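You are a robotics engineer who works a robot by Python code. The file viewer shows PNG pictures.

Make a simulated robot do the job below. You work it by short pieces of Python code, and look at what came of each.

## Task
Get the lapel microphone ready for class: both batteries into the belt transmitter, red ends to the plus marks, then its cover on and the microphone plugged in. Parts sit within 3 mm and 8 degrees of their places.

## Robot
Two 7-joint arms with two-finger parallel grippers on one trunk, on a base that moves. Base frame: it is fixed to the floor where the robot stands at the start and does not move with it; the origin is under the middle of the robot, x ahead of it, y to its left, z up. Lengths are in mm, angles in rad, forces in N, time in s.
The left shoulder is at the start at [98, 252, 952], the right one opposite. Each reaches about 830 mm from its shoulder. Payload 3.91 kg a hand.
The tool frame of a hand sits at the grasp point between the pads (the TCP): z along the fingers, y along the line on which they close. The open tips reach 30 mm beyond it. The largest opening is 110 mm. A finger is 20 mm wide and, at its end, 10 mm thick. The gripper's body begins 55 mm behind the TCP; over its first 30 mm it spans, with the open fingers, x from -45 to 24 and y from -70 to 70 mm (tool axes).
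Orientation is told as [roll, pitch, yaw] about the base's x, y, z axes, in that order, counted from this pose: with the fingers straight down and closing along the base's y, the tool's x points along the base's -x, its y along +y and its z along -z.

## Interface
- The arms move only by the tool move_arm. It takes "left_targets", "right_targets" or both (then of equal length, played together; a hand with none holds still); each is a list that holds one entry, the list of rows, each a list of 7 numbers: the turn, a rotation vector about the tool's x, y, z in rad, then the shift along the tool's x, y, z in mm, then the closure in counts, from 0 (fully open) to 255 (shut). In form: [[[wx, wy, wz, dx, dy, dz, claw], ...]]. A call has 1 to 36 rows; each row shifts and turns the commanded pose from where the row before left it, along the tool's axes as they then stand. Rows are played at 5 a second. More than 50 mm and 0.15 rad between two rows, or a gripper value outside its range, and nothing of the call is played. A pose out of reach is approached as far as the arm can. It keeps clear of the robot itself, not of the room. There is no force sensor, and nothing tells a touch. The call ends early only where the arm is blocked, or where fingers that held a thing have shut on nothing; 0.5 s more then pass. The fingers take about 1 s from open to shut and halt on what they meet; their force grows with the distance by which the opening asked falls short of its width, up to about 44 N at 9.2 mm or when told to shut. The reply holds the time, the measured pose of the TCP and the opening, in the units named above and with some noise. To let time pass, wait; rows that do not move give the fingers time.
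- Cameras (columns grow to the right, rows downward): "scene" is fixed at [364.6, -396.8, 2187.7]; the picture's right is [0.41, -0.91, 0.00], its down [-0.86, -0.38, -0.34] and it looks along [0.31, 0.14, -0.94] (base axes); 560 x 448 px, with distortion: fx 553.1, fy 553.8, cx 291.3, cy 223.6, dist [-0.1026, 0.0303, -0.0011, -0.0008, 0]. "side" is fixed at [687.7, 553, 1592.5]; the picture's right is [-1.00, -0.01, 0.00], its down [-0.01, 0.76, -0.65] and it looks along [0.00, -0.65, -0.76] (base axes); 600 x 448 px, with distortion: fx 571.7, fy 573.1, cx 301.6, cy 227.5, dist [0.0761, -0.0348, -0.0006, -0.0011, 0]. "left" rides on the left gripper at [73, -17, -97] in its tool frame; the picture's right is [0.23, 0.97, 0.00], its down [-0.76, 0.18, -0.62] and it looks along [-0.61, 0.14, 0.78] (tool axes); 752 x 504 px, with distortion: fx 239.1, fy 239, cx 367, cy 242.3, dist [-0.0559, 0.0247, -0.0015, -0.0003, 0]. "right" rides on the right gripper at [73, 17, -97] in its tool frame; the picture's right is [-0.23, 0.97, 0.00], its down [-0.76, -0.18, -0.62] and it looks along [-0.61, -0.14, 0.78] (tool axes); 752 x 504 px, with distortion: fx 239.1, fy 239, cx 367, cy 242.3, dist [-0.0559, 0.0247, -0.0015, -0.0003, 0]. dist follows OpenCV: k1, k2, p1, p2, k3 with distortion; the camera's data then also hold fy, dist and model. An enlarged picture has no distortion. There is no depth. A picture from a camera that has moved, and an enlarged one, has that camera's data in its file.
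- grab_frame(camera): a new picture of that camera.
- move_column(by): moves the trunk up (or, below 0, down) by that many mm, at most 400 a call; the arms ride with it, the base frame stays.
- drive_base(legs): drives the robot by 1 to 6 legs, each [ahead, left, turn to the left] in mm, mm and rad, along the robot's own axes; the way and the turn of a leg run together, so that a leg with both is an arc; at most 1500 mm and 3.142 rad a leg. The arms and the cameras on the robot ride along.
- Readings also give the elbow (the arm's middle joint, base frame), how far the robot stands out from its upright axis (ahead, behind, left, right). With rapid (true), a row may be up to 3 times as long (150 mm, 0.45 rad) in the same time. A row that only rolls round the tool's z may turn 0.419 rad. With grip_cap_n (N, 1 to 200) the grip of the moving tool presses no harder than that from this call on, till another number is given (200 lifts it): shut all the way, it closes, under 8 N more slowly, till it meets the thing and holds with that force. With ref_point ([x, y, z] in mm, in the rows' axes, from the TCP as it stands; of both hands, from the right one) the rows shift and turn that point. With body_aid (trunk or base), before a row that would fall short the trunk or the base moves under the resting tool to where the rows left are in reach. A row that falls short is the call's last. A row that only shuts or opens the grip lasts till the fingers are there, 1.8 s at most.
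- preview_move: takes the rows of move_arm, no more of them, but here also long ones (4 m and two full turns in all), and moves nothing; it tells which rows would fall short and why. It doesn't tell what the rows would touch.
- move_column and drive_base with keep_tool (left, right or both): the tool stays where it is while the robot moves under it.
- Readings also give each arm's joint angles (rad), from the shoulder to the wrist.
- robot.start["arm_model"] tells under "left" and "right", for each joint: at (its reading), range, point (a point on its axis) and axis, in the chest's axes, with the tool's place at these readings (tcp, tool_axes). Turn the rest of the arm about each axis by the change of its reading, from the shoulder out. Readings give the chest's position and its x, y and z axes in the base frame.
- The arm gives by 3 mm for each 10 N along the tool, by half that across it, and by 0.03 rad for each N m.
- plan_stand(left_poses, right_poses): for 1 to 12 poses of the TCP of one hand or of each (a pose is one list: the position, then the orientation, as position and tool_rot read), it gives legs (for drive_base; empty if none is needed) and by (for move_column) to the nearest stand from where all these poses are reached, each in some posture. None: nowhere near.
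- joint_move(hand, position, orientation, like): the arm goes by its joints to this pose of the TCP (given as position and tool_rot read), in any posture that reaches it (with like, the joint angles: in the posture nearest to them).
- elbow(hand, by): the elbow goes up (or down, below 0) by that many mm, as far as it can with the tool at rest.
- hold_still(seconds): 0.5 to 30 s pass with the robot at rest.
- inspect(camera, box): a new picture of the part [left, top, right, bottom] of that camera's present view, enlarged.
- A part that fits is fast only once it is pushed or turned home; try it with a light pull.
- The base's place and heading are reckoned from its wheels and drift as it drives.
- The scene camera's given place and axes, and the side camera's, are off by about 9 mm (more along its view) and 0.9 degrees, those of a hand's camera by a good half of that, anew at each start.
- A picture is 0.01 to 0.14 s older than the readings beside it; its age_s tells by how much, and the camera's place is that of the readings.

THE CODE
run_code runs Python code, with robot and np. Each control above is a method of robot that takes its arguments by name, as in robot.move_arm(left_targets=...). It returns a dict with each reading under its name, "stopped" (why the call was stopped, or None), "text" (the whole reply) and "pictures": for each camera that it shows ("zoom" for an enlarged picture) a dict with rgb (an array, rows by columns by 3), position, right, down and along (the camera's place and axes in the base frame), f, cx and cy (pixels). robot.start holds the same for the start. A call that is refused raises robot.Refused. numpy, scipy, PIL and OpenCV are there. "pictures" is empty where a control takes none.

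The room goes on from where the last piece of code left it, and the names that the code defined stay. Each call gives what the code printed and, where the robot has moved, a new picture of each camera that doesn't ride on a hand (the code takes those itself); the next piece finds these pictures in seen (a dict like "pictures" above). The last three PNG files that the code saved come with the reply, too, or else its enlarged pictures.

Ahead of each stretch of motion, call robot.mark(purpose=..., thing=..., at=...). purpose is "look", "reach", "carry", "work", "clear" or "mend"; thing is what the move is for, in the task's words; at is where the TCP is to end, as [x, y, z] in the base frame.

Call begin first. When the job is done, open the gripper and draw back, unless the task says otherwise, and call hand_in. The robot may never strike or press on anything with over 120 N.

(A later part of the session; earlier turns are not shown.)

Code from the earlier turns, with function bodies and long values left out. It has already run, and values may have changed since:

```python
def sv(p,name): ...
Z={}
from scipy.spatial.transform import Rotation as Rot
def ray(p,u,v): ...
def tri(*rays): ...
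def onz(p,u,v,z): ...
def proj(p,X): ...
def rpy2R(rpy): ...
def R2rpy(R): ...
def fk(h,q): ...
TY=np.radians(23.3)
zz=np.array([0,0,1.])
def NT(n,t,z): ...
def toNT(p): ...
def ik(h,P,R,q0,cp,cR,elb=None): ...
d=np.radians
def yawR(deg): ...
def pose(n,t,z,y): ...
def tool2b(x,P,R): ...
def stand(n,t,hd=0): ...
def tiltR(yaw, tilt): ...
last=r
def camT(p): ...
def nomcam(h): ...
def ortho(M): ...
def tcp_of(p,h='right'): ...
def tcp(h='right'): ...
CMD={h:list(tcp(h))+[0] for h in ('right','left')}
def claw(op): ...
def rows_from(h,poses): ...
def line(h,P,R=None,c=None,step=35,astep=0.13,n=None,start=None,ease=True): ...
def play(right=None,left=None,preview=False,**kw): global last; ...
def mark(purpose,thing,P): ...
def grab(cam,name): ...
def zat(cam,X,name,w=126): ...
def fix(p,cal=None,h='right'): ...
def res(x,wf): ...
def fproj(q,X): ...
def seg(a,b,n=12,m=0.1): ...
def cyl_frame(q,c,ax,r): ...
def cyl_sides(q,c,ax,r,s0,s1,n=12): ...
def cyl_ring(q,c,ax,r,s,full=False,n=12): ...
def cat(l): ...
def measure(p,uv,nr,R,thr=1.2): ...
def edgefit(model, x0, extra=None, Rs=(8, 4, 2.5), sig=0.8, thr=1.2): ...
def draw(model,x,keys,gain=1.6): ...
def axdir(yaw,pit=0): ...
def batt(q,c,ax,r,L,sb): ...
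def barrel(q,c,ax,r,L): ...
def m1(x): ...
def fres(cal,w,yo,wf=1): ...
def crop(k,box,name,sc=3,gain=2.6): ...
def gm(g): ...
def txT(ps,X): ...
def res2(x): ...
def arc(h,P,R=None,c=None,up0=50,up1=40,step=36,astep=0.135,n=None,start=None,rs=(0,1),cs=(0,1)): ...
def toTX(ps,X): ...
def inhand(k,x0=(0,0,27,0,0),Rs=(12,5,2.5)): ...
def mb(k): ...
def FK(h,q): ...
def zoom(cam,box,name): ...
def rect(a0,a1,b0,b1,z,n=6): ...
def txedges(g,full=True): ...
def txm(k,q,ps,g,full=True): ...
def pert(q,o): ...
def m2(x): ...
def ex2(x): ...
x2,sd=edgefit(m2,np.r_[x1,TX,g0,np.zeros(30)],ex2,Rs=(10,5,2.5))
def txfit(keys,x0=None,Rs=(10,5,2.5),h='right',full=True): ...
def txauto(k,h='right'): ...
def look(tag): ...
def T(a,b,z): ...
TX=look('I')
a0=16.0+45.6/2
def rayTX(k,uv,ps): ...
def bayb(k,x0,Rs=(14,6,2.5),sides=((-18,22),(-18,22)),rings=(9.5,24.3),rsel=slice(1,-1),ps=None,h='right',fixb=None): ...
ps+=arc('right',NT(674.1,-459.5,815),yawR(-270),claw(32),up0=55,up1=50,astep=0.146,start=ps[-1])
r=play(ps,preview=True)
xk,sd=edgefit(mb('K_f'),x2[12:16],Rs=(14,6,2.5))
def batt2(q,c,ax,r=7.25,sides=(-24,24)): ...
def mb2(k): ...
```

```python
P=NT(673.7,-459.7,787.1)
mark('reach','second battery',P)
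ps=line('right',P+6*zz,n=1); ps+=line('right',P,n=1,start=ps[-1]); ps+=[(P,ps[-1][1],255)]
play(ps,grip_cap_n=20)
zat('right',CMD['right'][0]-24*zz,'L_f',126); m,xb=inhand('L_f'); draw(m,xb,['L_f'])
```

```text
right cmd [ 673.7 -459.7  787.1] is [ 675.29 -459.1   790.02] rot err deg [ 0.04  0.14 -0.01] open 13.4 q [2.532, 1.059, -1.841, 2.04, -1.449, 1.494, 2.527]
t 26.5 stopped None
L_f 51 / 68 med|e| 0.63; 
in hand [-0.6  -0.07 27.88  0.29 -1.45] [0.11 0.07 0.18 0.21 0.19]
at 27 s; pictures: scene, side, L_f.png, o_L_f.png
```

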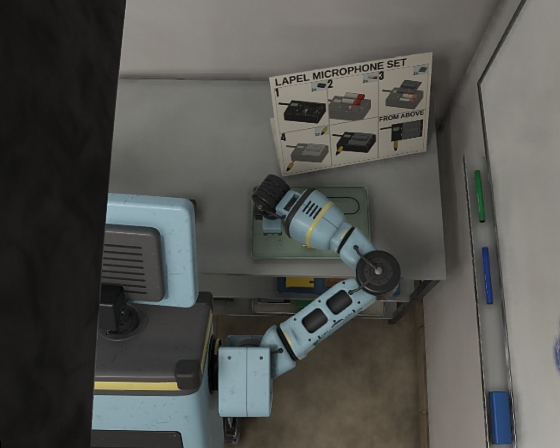

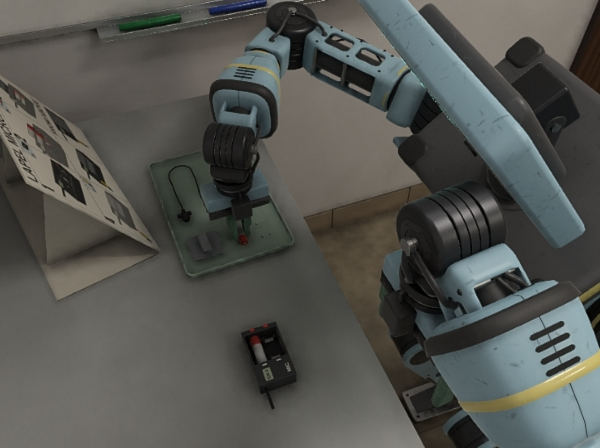

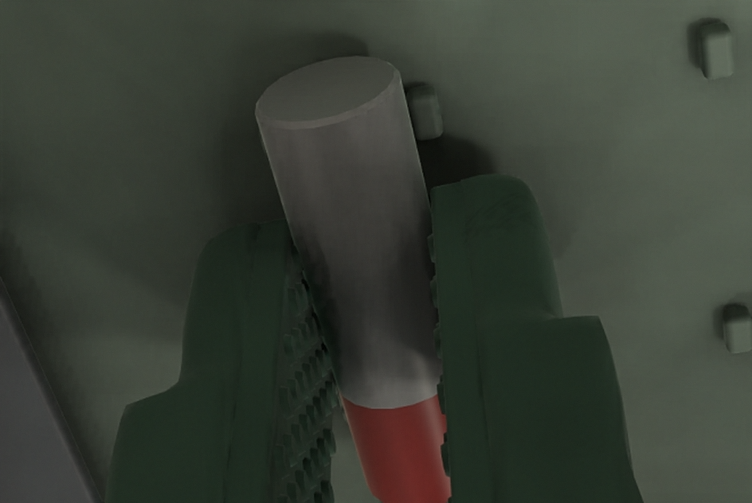

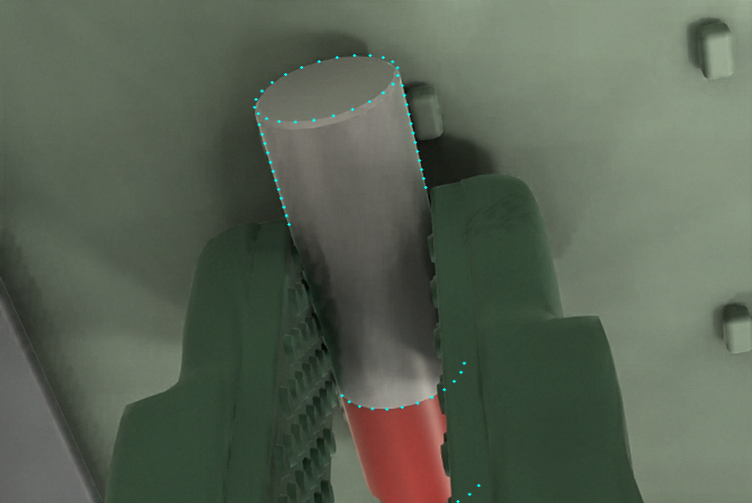

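```python
TX=np.array([717.0,-209.7,776.4,-1.65])
mark('carry','second battery',T(-11.5,1.5,30.3))
ps=arc('right',T(-11.5,1.5,39),yawR(-90+TX[3]),up0=70,up1=50,astep=0.148,n=23,rs=(1/23,22/23))
play(ps)
TXe=look('M'); zat('right',CMD['right'][0]-20*zz,'M_f',140); m,xb=inhand('M_f',xb); draw(m,xb,['M_f'])
print('batt',toTX(TXe,tool2b(xb[:3],*CMD['right'][:2])),'tcp',toTX(TXe,CMD['right'][0]))
```

```text
right cmd [ 705.55 -207.87  815.4 ] is [ 704.82 -207.73  815.74] rot err deg [-0.04 -0.01 -0.12] open 13.4 q [2.409, 0.344, -1.613, 1.703, -1.414, 1.566, -0.183]
t 31.6 stopped None
auto [ 716.95 -209.78] -1.5902862548828125 (19.78676986694336, 11.79941177368164)
M_top 97 / 104 med|e| 0.11; M_bay 74 / 104 med|e| 0.13; 
tx [ 716.88 -209.79  776.34   -1.66] [0.03 0.03 0.07 0.04]
M_f 62 / 68 med|e| 0.16; 
in hand [-0.35 -0.13 27.51 -0.2   1.31] [0.09 0.05 0.15 0.14 0.14]
batt [[-11.52   1.24  11.55]] tcp [[-11.39   1.59  39.06]]
at 32 s; pictures: scene, side, M_bay.png, M_f.png, o_M_f.png
```

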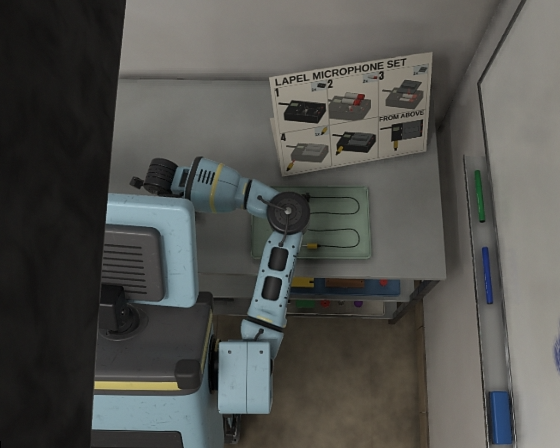

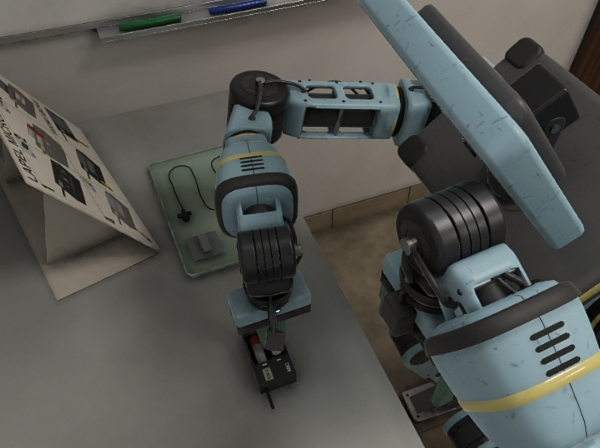

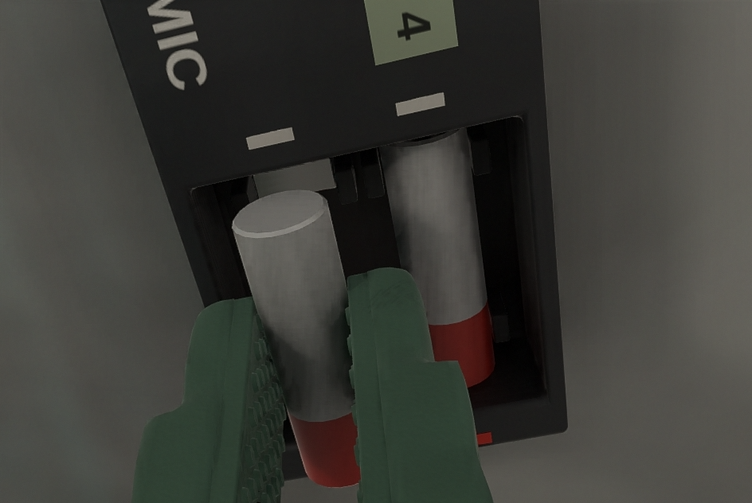

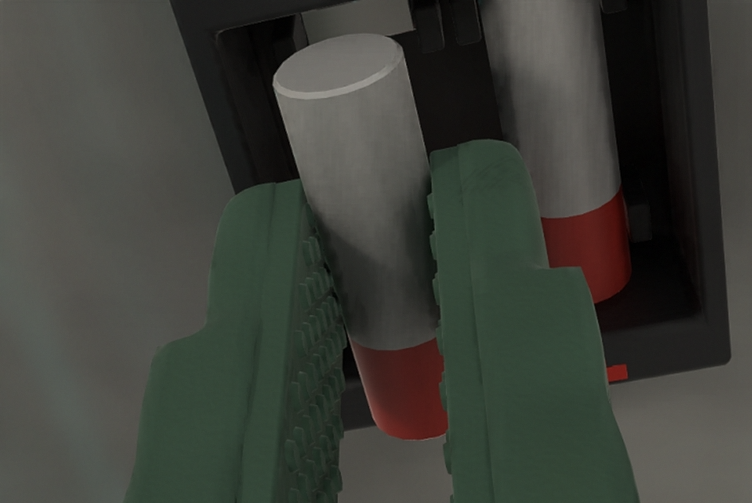

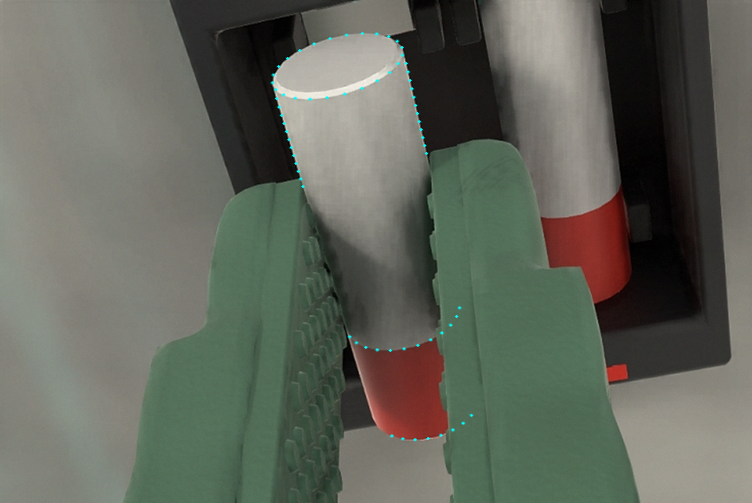

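```python
TX=TXe.copy()
play(line('right',T(-11.4,1.6,30.8),n=2))
TXe=look('N'); bb=toTX(TXe,tool2b(xb[:3],*CMD['right'][:2]))[0]; print('batt',bb)
if abs(bb[0]+11.5)<1 and abs(bb[1]-1.2)<0.8:
    mark('clear','second battery',CMD['right'][0])
    play([(CMD['right'][0],CMD['right'][1],claw(21))])
    TXe=look('O'); m,x=bayb('O_bay',[-11.5,1,-4.6,0,0],sides=((-20,-10),(-20,-10)),rings=(9.5,24.3,-24.5),ps=TXe); draw(m,x,['O_bay'],2.)
```

```text
right cmd [ 705.54 -207.86  807.14] is [ 703.84 -207.47  807.86] rot err deg [-0.12  0.02 -0.13] open 13.4 q [2.396, 0.342, -1.621, 1.705, -1.426, 1.555, -0.182]
t 32.3 stopped None
auto [ 716.99 -209.89] -1.5750732421875 (19.79428482055664, 11.81744384765625)
N_top 96 / 104 med|e| 0.12; N_bay 72 / 104 med|e| 0.09; 
tx [ 716.94 -209.91  776.27   -1.62] [0.02 0.03 0.06 0.04]
batt [-11.59   1.38   3.36]
right cmd [ 705.54 -207.86  807.14] is [ 705.38 -207.04  808.48] rot err deg [-0.12  0.08  0.12] open 21.4 q [2.396, 0.342, -1.62, 1.705, -1.426, 1.555, -0.187]
t 32.9 stopped None
auto [ 716.87 -209.84] -1.8753509521484375 (19.75658416748047, 11.790112495422363)
O_top 97 / 104 med|e| 0.10; O_bay 70 / 104 med|e| 0.13; 
tx [ 716.86 -209.92  776.03   -1.91] [0.02 0.03 0.06 0.04]
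O_bay 70 / 70 med|e| 0.06; 
in bay [-11.43   0.96  -4.63   0.35  -2.05] [0.05 0.2  0.31 0.14 0.25]
at 33 s; pictures: scene, side, O_top.png, O_bay.png, o_O_bay.png
```

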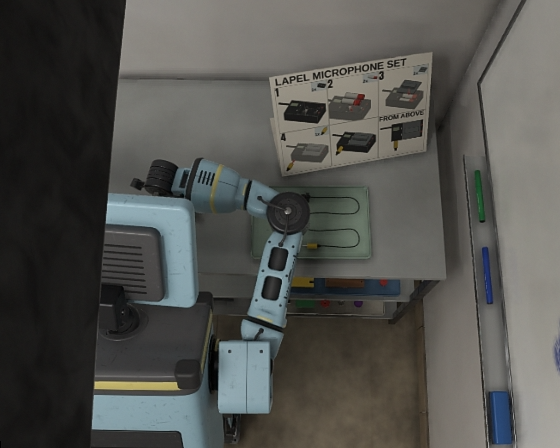

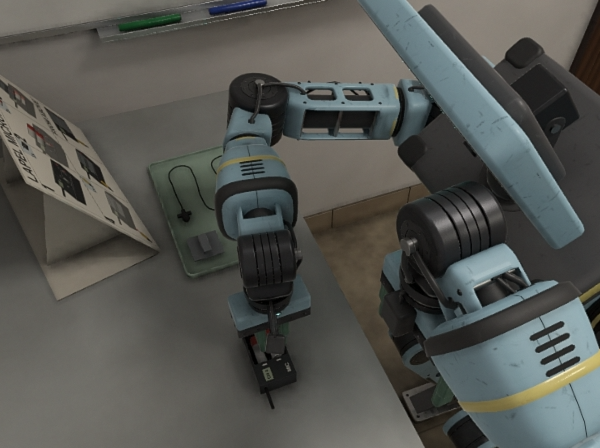

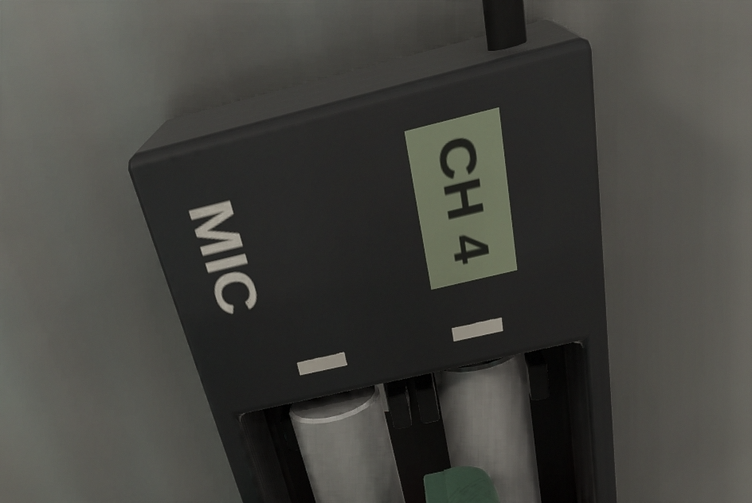

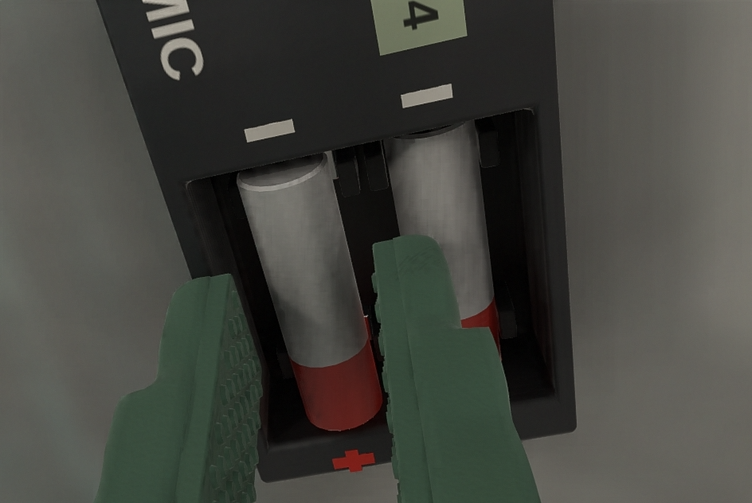

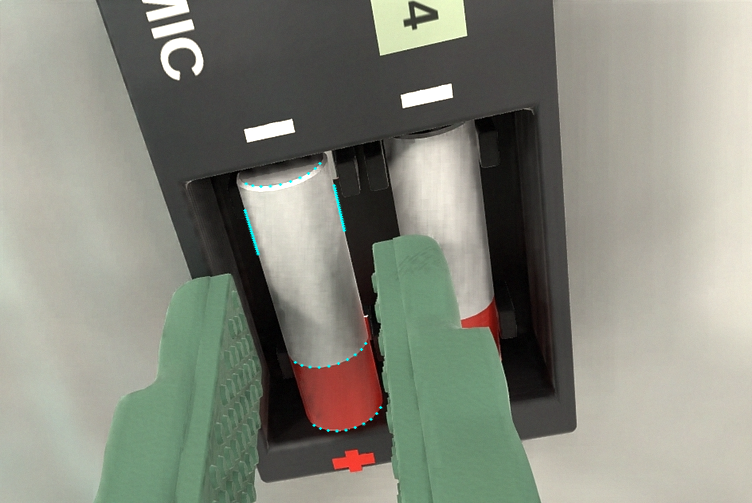

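```python
a0=-16.0-10.7
mark('work','second battery',T(a0,0.5,17.5))
ps=line('right',T(-13,1,36.5),n=1)
ps+=line('right',T(a0,0.5,36.5),n=2,start=ps[-1])
ps+=line('right',T(a0,0.5,17.5),n=5,start=ps[-1])
play(ps)
TXp=txfit([zat('right',T(0,40,0),'P_top',190) and 'P_top',zat('right',T(0,3,-3),'P_bay',190) and 'P_bay'],TX-np.array([0,0.7,8.2,0]),Rs=(20,10,5,2.5)); print('tcp',toTX(TXp,CMD['right'][0]))
# cover model
crop('D_cov',[320,20,752,430],'dc',2,2.6)
```

```text
right cmd [ 690.21 -208.52  793.84] is [ 689.9  -207.16  803.69] rot err deg [ 0.02 -0.59  0.1 ] open 21.3 q [2.388, 0.358, -1.621, 1.775, -1.447, 1.545, -0.131]
t 34.7 stopped None
P_top 95 / 104 med|e| 0.16; P_bay 67 / 104 med|e| 0.16; 
tx [ 717.33 -210.23  767.77   -1.89] [0.03 0.02 0.06 0.04]
tcp [[-27.17   0.82  26.07]]
at 35 s; pictures: scene, side, P_top.png, P_bay.png, dc.png
```

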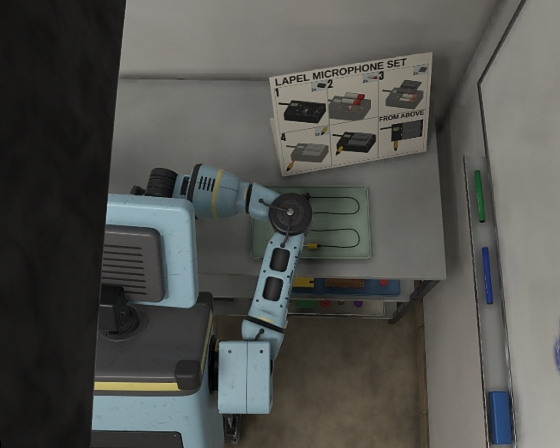

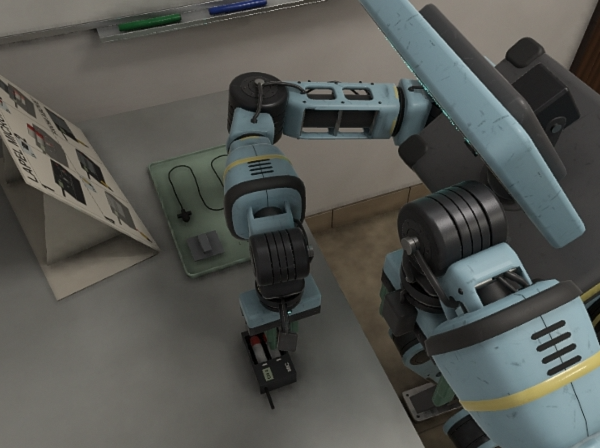

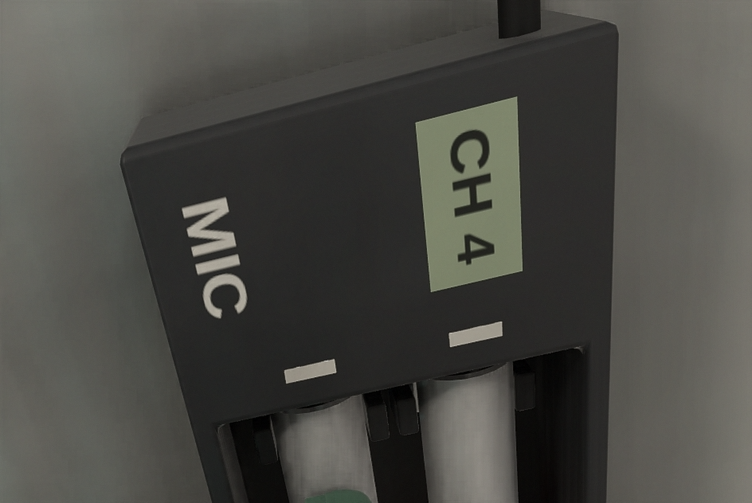

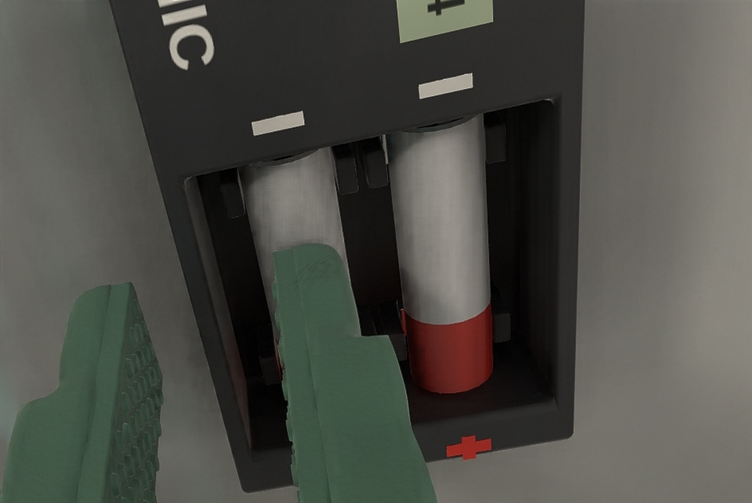

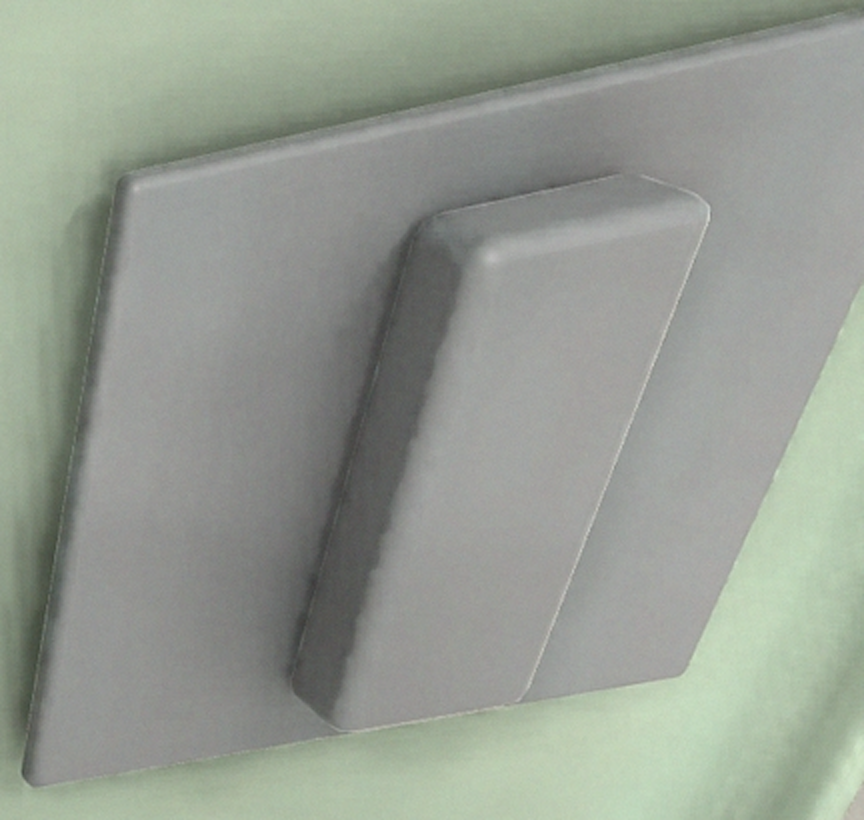

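```python
def box_sil(q,Rm,o,ha,hb,z0,z1,n=12,rr=0.35):
    # outline edges of a box seen from above: lower edge on faces toward the camera, else upper edge
    c=Rm.T@(q['position']-o); l=[]
    for sg in (1,-1):
        z=z0 if sg*c[0]>ha else z1-rr; a=sg*(ha-(0 if sg*c[0]>ha else rr*.5)); l.append(seg((a,-hb,z),(a,hb,z),n))
        z=z0 if sg*c[1]>hb else z1-rr; b=sg*(hb-(0 if sg*c[1]>hb else rr*.5)); l.append(seg((-ha,b,z),(ha,b,z),n,.15))
    X,T_=cat(l); return o+X@Rm.T,T_@Rm.T
def covm(q,Rm,o,g):
    ha,hb,th,ga,gb,gh=g
    return cat([box_sil(q,Rm,o,ha,hb,-th,0,16),box_sil(q,Rm,o,ga,gb,0,gh,10,.6)])
def m3(x):
    out=[]
    for i,k in enumerate(['A_tray','B_tray','C_cov','D_cov','K_cov']):
        q=pert(fix(Z[k]),x[10+6*i:16+6*i])
        out.append((k,q,*covm(q,Rot.from_euler('z',TY+d(x[3])).as_matrix(),NT(*x[:3]),x[4:10])))
    return out
o0=np.r_[x2[38:62],NT(.6,.6,.6),0,0,0]
for k,uvs in (('K_cov',[(152,167),(497,87),(329,442)]),('C_cov',[(376,143),(727,62),(358,417),(644,364)])): print([toNT(onz(fix(Z[k]),*uv,759)) for uv in uvs])
x3,sd=edgefit(m3,np.r_[742.5,-457.5,759,0,28.5,28.5,2,8,22,10,o0],lambda x:((x[10:]-o0).reshape(5,6)/[.3,.3,.3,.08,.08,.08]).ravel(),Rs=(14,7,4,2.5),thr=.7)
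print(x3[:10],sd[:10]); print((x3[10:]-o0).reshape(5,6)); draw(m3,x3,['C_cov','K_cov','B_tray'],2.5)
```

```text
[array([ 771.48, -488.68,  759.  ]), array([ 714.25, -488.66,  759.  ]), array([ 771.25, -432.02,  759.  ])]
[array([ 715.99, -431.42,  759.  ]), array([ 772.67, -431.42,  759.  ]), array([ 716.01, -488.13,  759.  ]), array([ 773.18, -488.32,  759.  ])]
A_tray 95 / 104 med|e| 0.26; B_tray 75 / 104 med|e| 0.16; C_cov 102 / 104 med|e| 0.22; D_cov 89 / 104 med|e| 0.35; K_cov 99 / 104 med|e| 0.30; 
[ 744.7  -459.41  759.03    0.08   28.4    28.94    2.33    7.56   21.51    8.97] [0.29 0.21 0.41 0.06 0.11 0.09 0.34 0.06 0.07 0.2 ]
[[-0.03  0.04  0.03  0.    0.01  0.02]
 [ 0.08 -0.01 -0.09 -0.01  0.03 -0.01]
 [ 0.06  0.   -0.16 -0.03 -0.    0.04]
 [-0.16  0.02  0.17 -0.05  0.04  0.  ]
 [ 0.05 -0.05  0.06  0.02  0.03 -0.05]]
at 35 s; pictures: o_B_tray.png, o_C_cov.png, o_K_cov.png
```

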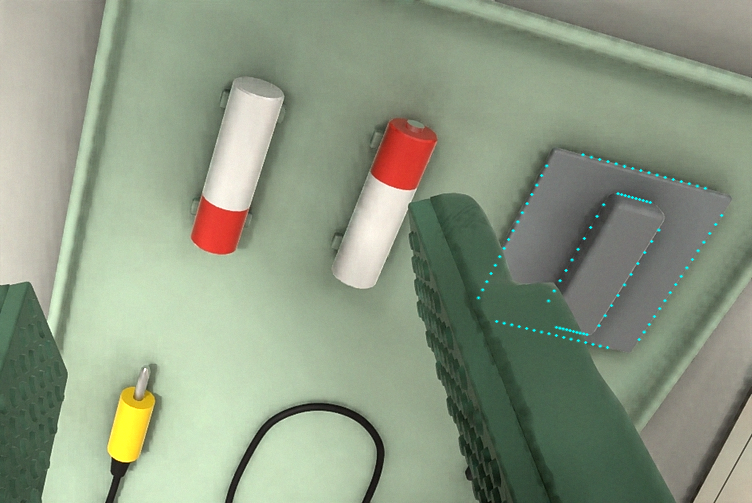

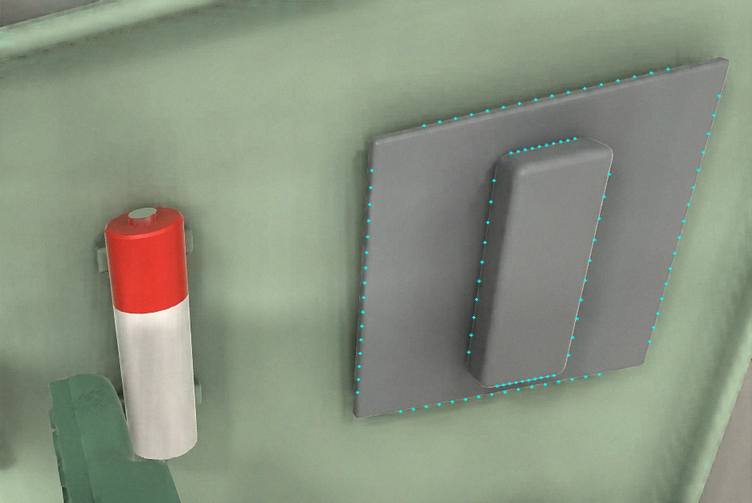

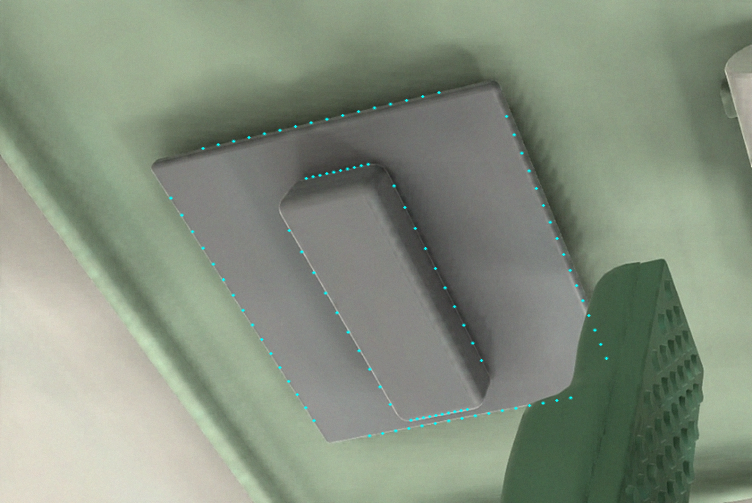

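```python
CG=x3[4:10].copy()
P=NT(744.6,-459.5,790.5)
mark('reach','cover',P)
ps=line('right',T(a0,0.5,35),n=1)
ps+=arc('right',P+9*zz,yawR(-90),claw(32),up0=45,up1=50,start=ps[-1],cs=(0.15,0.6))
ps+=line('right',P,n=1,start=ps[-1])
play(ps)
zoom('side',[215,310,325,420],'Q_side')
zat('left',T(0,10,-10),'Q_left',126)
zat('right',NT(744.6,-459.5,759),'Q_cov',190)
```

```text
right cmd [ 744.6 -459.5  790.5] is [ 744.94 -458.84  791.8 ] rot err deg [-0.09 -0.07  0.04] open 32.1 q [2.351, 0.923, -1.628, 1.754, -1.503, 1.588, -0.742]
t 37.5 stopped None
at 37 s; pictures: scene, side, Q_side.png, Q_left.png, Q_cov.png
```

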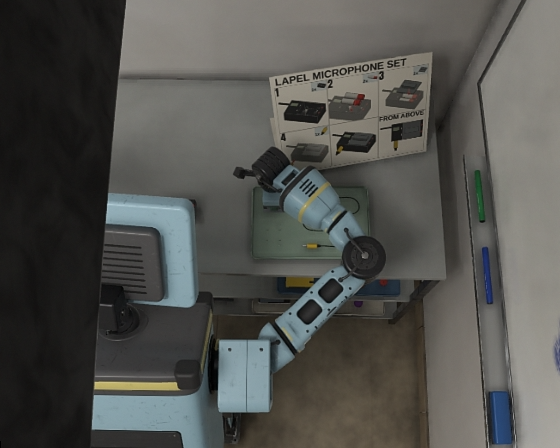

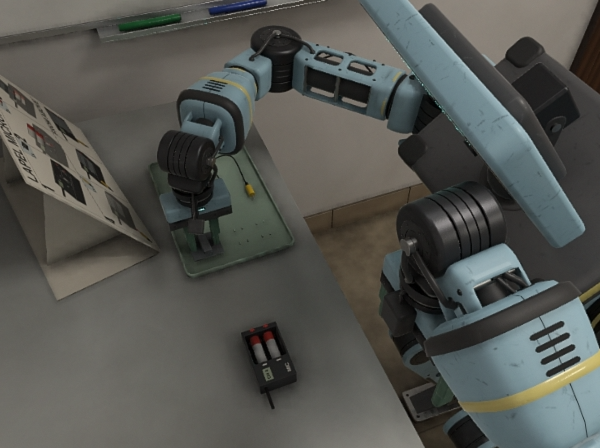

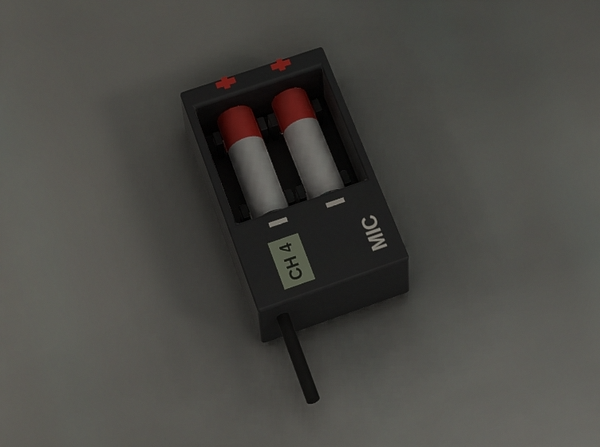

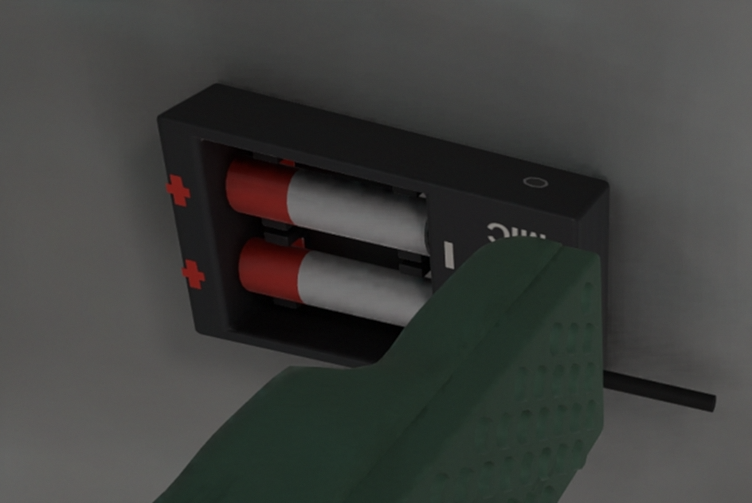

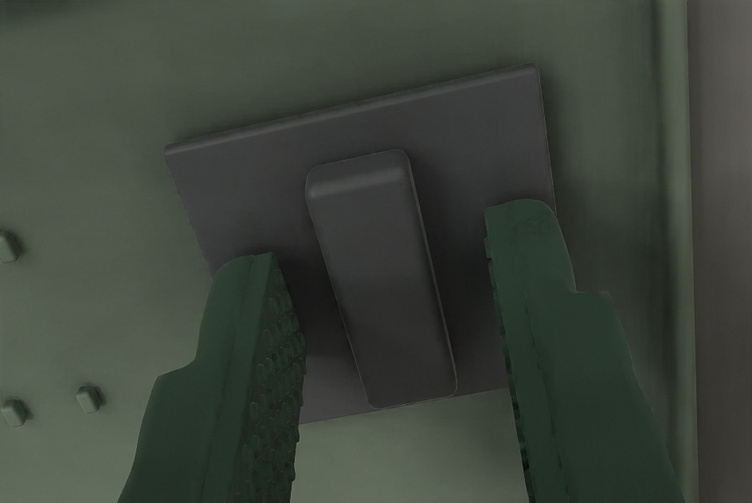

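```python
play([(CMD['right'][0],CMD['right'][1],255)],grip_cap_n=30)
assert 11<last['right_opening']<16
mark('carry','cover',T(0,0.7,34))
play(arc('right',T(0,0.7,45),yawR(-90+TX[3]),up0=70,up1=35,rs=(0.2,0.9)))
zat('right',T(0,45,0),'R_top',190); zat('right',T(0,6,12),'R_cov',200)
def covin(k,x0=(0,0,31.5,0,0,0),Rs=(14,7,4,2.5)):
    q=fix(Z[k]); P,R=Z[k]['_t']; B=np.array([[0,1,0],[1,0,0],[0,0,-1.]])
    def m(x): return [(k,q,*covm(q,R@B@Rot.from_rotvec(d(x[3:6])).as_matrix(),P+R@x[:3],CG))]
    x,sd=edgefit(m,x0,lambda x:x[3:5]/1,Rs=Rs,thr=.7); print('cover in hand',x,sd); return m,x
m,xc=covin('Q_cov'); m,xc=covin('R_cov'); draw(m,xc,['R_cov'],2.2)
TXe=txfit(['R_top'],txauto('R_top'))
print('cover',toTX(TXe,tool2b(xc[:3],*CMD['right'][:2])))
```

```text
right cmd [ 744.6 -459.5  790.5] is [ 744.93 -458.85  791.91] rot err deg [-0.1  -0.07  0.03] open 14.9 q [2.351, 0.923, -1.628, 1.754, -1.503, 1.588, -0.742]
t 38.8 stopped None
right cmd [ 716.9  -209.09  821.34] is [ 716.72 -208.58  823.23] rot err deg [ 0.04 -0.06  0.23] open 14.9 q [2.417, 0.337, -1.613, 1.658, -1.405, 1.574, -0.229]
t 41.2 stopped None
Q_cov 83 / 104 med|e| 0.41; 
cover in hand [ 1.26 -0.28 30.71  2.6  -1.23  0.36] [0.09 0.04 0.17 0.17 0.28 0.12]
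R_cov 92 / 104 med|e| 0.71; 
cover in hand [ 1.26  0.26 30.43  2.75 -1.09  0.17] [0.09 0.03 0.16 0.18 0.26 0.11]
auto [ 716.84 -209.4 ] -2.2872772216796875 (18.961437225341797, 11.77523136138916)
R_top 92 / 104 med|e| 0.10; 
tx [ 716.93 -209.84  776.17   -2.17] [0.06 0.04 0.11 0.08]
cover [[ 0.2   2.01 14.73]]
at 41 s; pictures: scene, side, R_top.png, R_cov.png, o_R_cov.png
```

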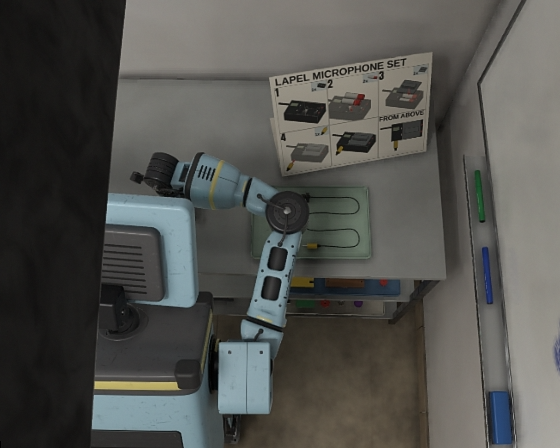

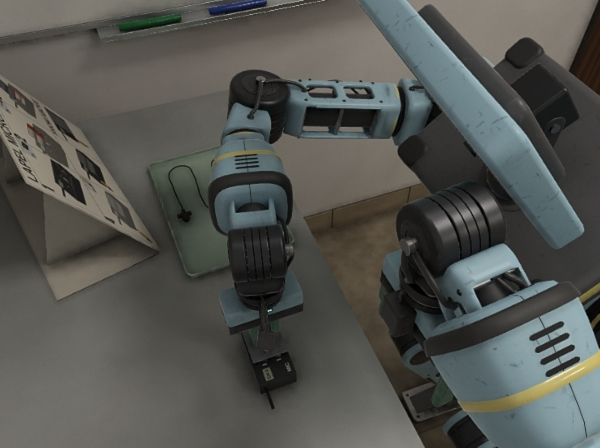

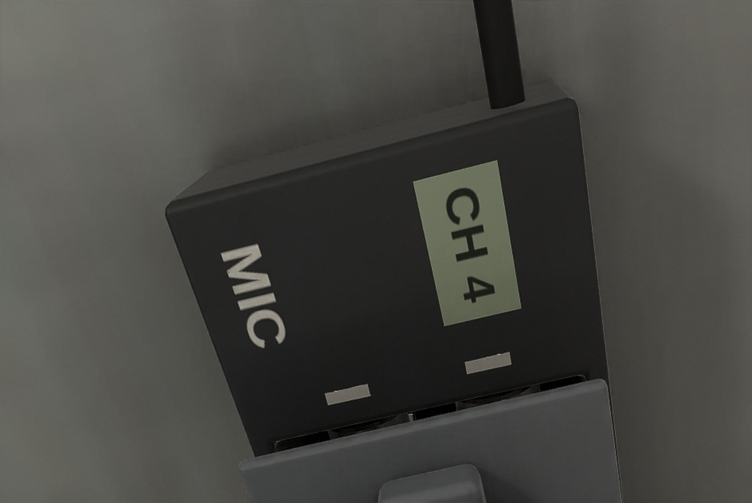

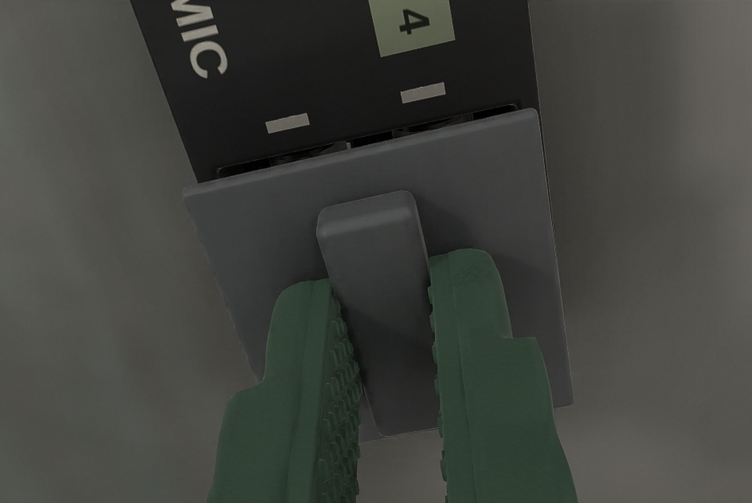

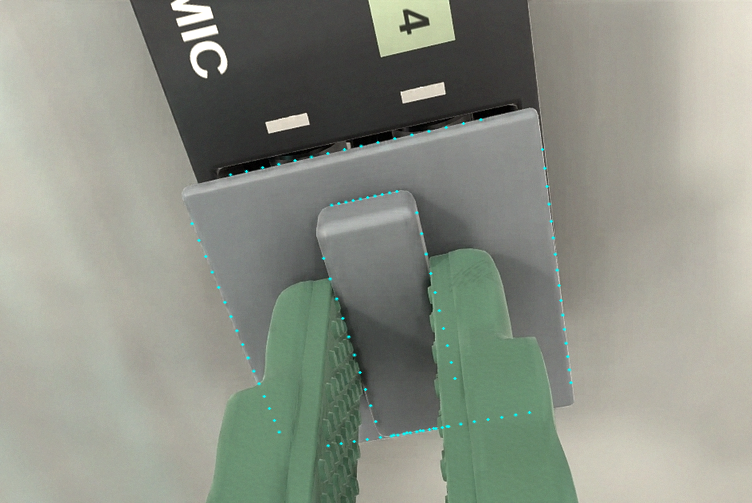

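```python
KS=['A_tray','B_tray','C_cov','D_cov','K_cov','Q_cov']
def m3(x):
    out=[]
    for i,k in enumerate(KS):
        q=pert(fix(Z[k]),x[12+6*i:18+6*i]); Rm=Rot.from_euler('z',TY+d(x[3])).as_matrix(); o=NT(*x[:3]); ha,hb,th,ga,gb,gh=x[4:10]
        out.append((k,q,*cat([box_sil(q,Rm,o,ha,hb,-th,0,16),box_sil(q,Rm,o+Rm@[x[10],x[11],0],ga,gb,0,gh,10,.6)])))
    return out
o1=np.r_[o0,np.zeros(6)]
x4,sd=edgefit(m3,np.r_[x3[:10],0,0,o1],lambda x:((x[12:]-o1).reshape(6,6)/[.5,.5,.5,.1,.1,.1]).ravel(),Rs=(7,4,2.5),thr=.7)
print(x4[:12],sd[:12]); print([toNT(v) for v in (x4[12:]).reshape(6,6)[:,:3]]); draw(m3,x4,['Q_cov'],2.5)
for k,uvs in (('Q_cov',[(165,154),(539,69),(305,423),(503,388)]),('R_cov',[(183,196),(538,115),(573,405),(362,440)])):
    P,R=Z[k]['_t']
    for zt in (31.,31.5,32.): print(k,zt,[(R.T@(onz(fix(Z[k]),*uv,P[2]-zt)-P))[:2] for uv in uvs])
zat('left',T(0,10,-3),'R_left',126)
zoom('side',[225,315,310,400],'R_side')
```

```text
A_tray 99 / 104 med|e| 0.36; B_tray 81 / 104 med|e| 0.11; C_cov 103 / 104 med|e| 0.21; D_cov 98 / 104 med|e| 0.32; K_cov 100 / 104 med|e| 0.24; Q_cov 85 / 104 med|e| 0.25; 
[ 745.09 -459.53  758.81    0.04   28.21   28.67    3.38    7.87   21.5     9.21   -0.79    0.  ] [0.32 0.28 0.46 0.06 0.07 0.07 0.2  0.03 0.05 0.1  0.04 0.03]
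[array([-0.11,  0.03, -0.25]), array([ 0.25,  0.27, -0.03]), array([-0.06, -0.03, -0.58]), array([ 0.01, -0.46,  0.65]), array([0.55, 0.51, 0.31]), array([0.39, 0.26, 0.62])]
Q_cov 31.0 [array([ 29.01, -28.38]), array([29.24, 28.06]), array([-26.77, -22.3 ]), array([-26.69,  14.76])]
Q_cov 31.5 [array([ 28.82, -28.55]), array([29.05, 28.1 ]), array([-27.17, -22.45]), array([-27.09,  14.76])]
Q_cov 32.0 [array([ 28.63, -28.72]), array([28.86, 28.15]), array([-27.57, -22.6 ]), array([-27.49,  14.75])]
R_cov 31.0 [array([ 28.74, -27.96]), array([29.03, 28.58]), array([-26.91,  28.49]), array([-26.45, -12.24])]
R_cov 31.5 [array([ 28.55, -28.13]), array([28.84, 28.62]), array([-27.31,  28.54]), array([-26.84, -12.35])]
R_cov 32.0 [array([ 28.36, -28.3 ]), array([28.65, 28.66]), array([-27.71,  28.58]), array([-27.24, -12.46])]
at 41 s; pictures: o_Q_cov.png, R_left.png, R_side.png
```

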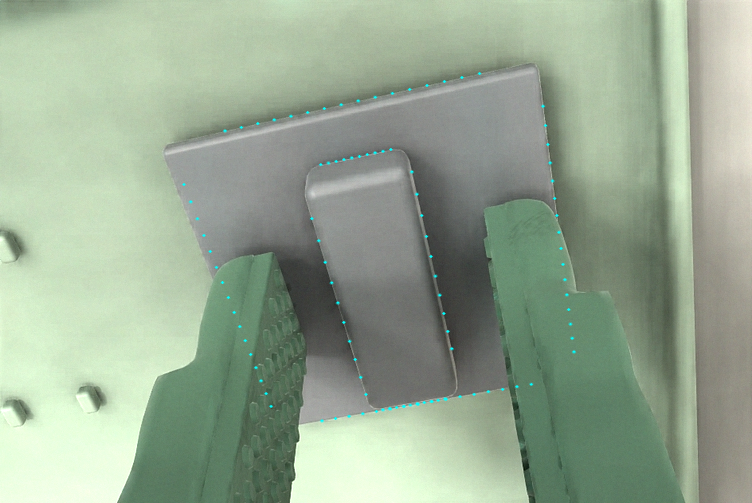

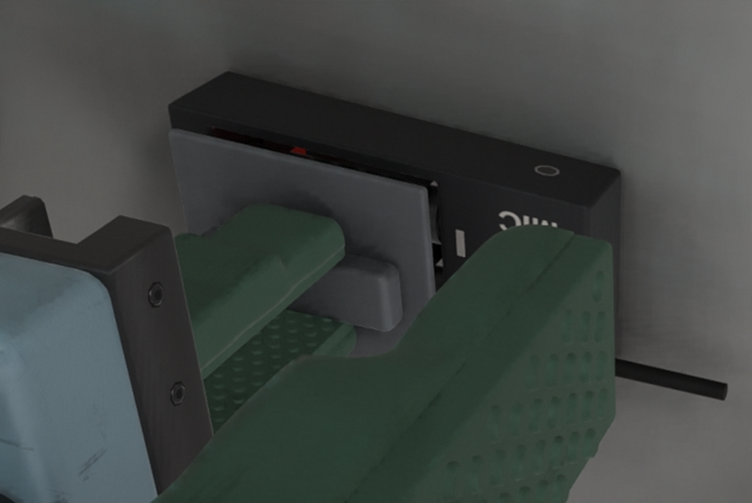

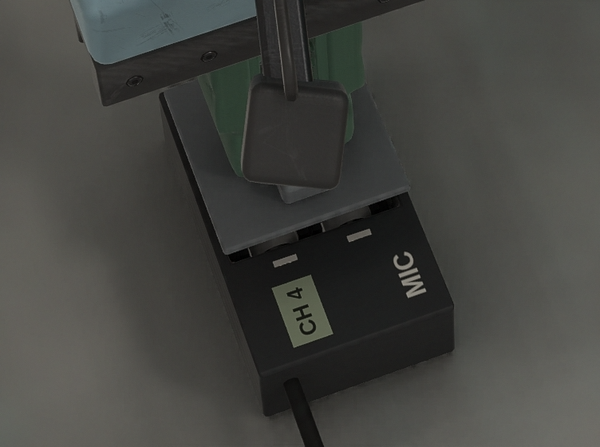

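```python
TX=np.array([716.9,-209.85,776.25,-2.05])
play(line('right',T(-0.2,0.1,39.5),yawR(-90-2.15),n=2))
zat('right',T(0,45,0),'S_top',190); zat('right',T(0,6,8),'S_cov',200)
TXe=txfit(['S_top'],txauto('S_top')); print('tcp',toTX(TXe,CMD['right'][0]))
zat('left',T(0,10,-3),'S_left',126)
```

```text
right cmd [ 716.7  -209.74  815.75] is [ 716.01 -210.19  817.88] rot err deg [-0.   -0.06  0.22] open 14.9 q [2.409, 0.337, -1.616, 1.662, -1.414, 1.566, -0.218]
t 42.0 stopped None
auto [ 717.1  -209.53] -1.7527389526367188 (17.86353302001953, 11.631414413452148)
S_top 89 / 104 med|e| 0.10; 
tx [ 716.75 -210.5   775.79   -2.07] [0.07 0.04 0.11 0.09]
tcp [[-0.07  0.75 39.96]]
at 42 s; pictures: scene, side, S_top.png, S_cov.png, S_left.png
```

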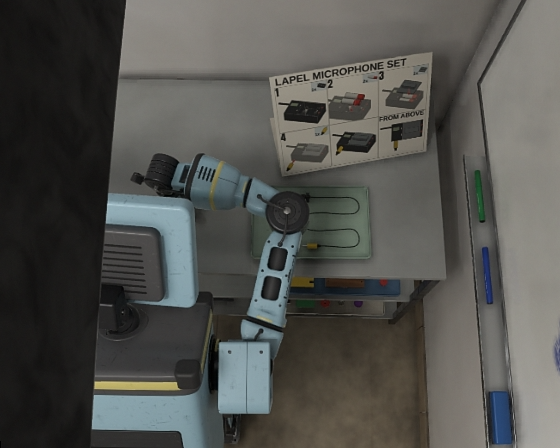

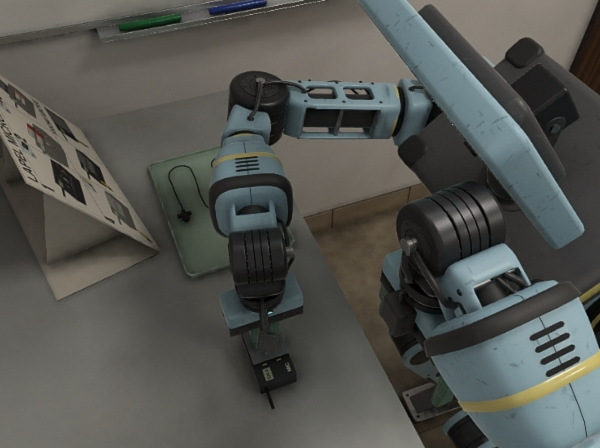

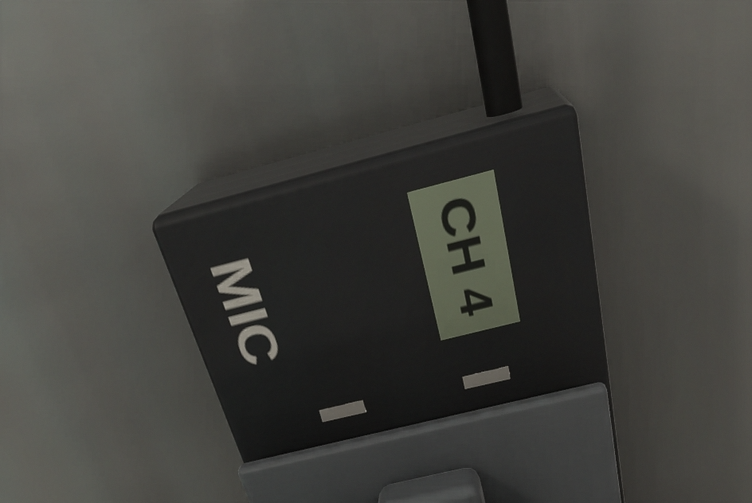

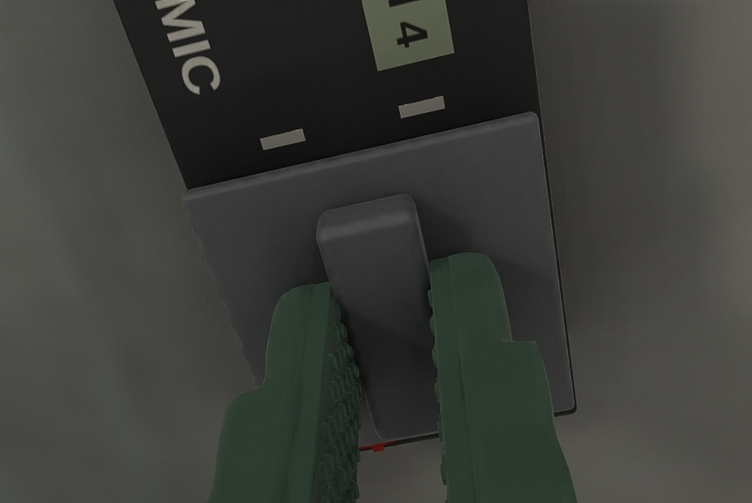

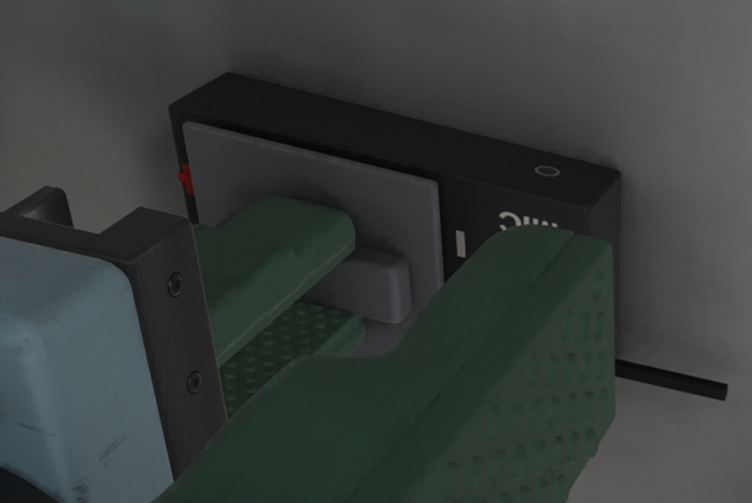

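```python
mark('work','cover',T(-0.2,-0.3,26))
ps=line('right',T(-0.2,-0.3,38.5),n=1); ps+=line('right',T(-0.2,-0.3,26),n=4,start=ps[-1])
play(ps)
zat('right',T(0,45,0),'T_top',190); zat('right',T(0,6,2),'T_cov',200)
TXe=txfit(['T_top'],TX-np.array([0,0.7,8.2,0]),Rs=(25,12,5,2.5)); print('tcp',toTX(TXe,CMD['right'][0]))
zat('left',T(0,10,-3),'T_left',126)
```

```text
right cmd [ 716.69 -210.14  802.25] is [ 717.45 -210.19  814.41] rot err deg [-0.02 -0.33  0.29] open 14.9 q [2.4, 0.339, -1.62, 1.662, -1.424, 1.562, -0.22]
t 43.2 stopped None
T_top 88 / 104 med|e| 0.14; 
tx [ 716.49 -210.83  765.96   -2.15] [0.06 0.04 0.1  0.08]
tcp [[ 0.18  0.69 36.29]]
at 43 s; pictures: scene, side, T_top.png, T_cov.png, T_left.png
```

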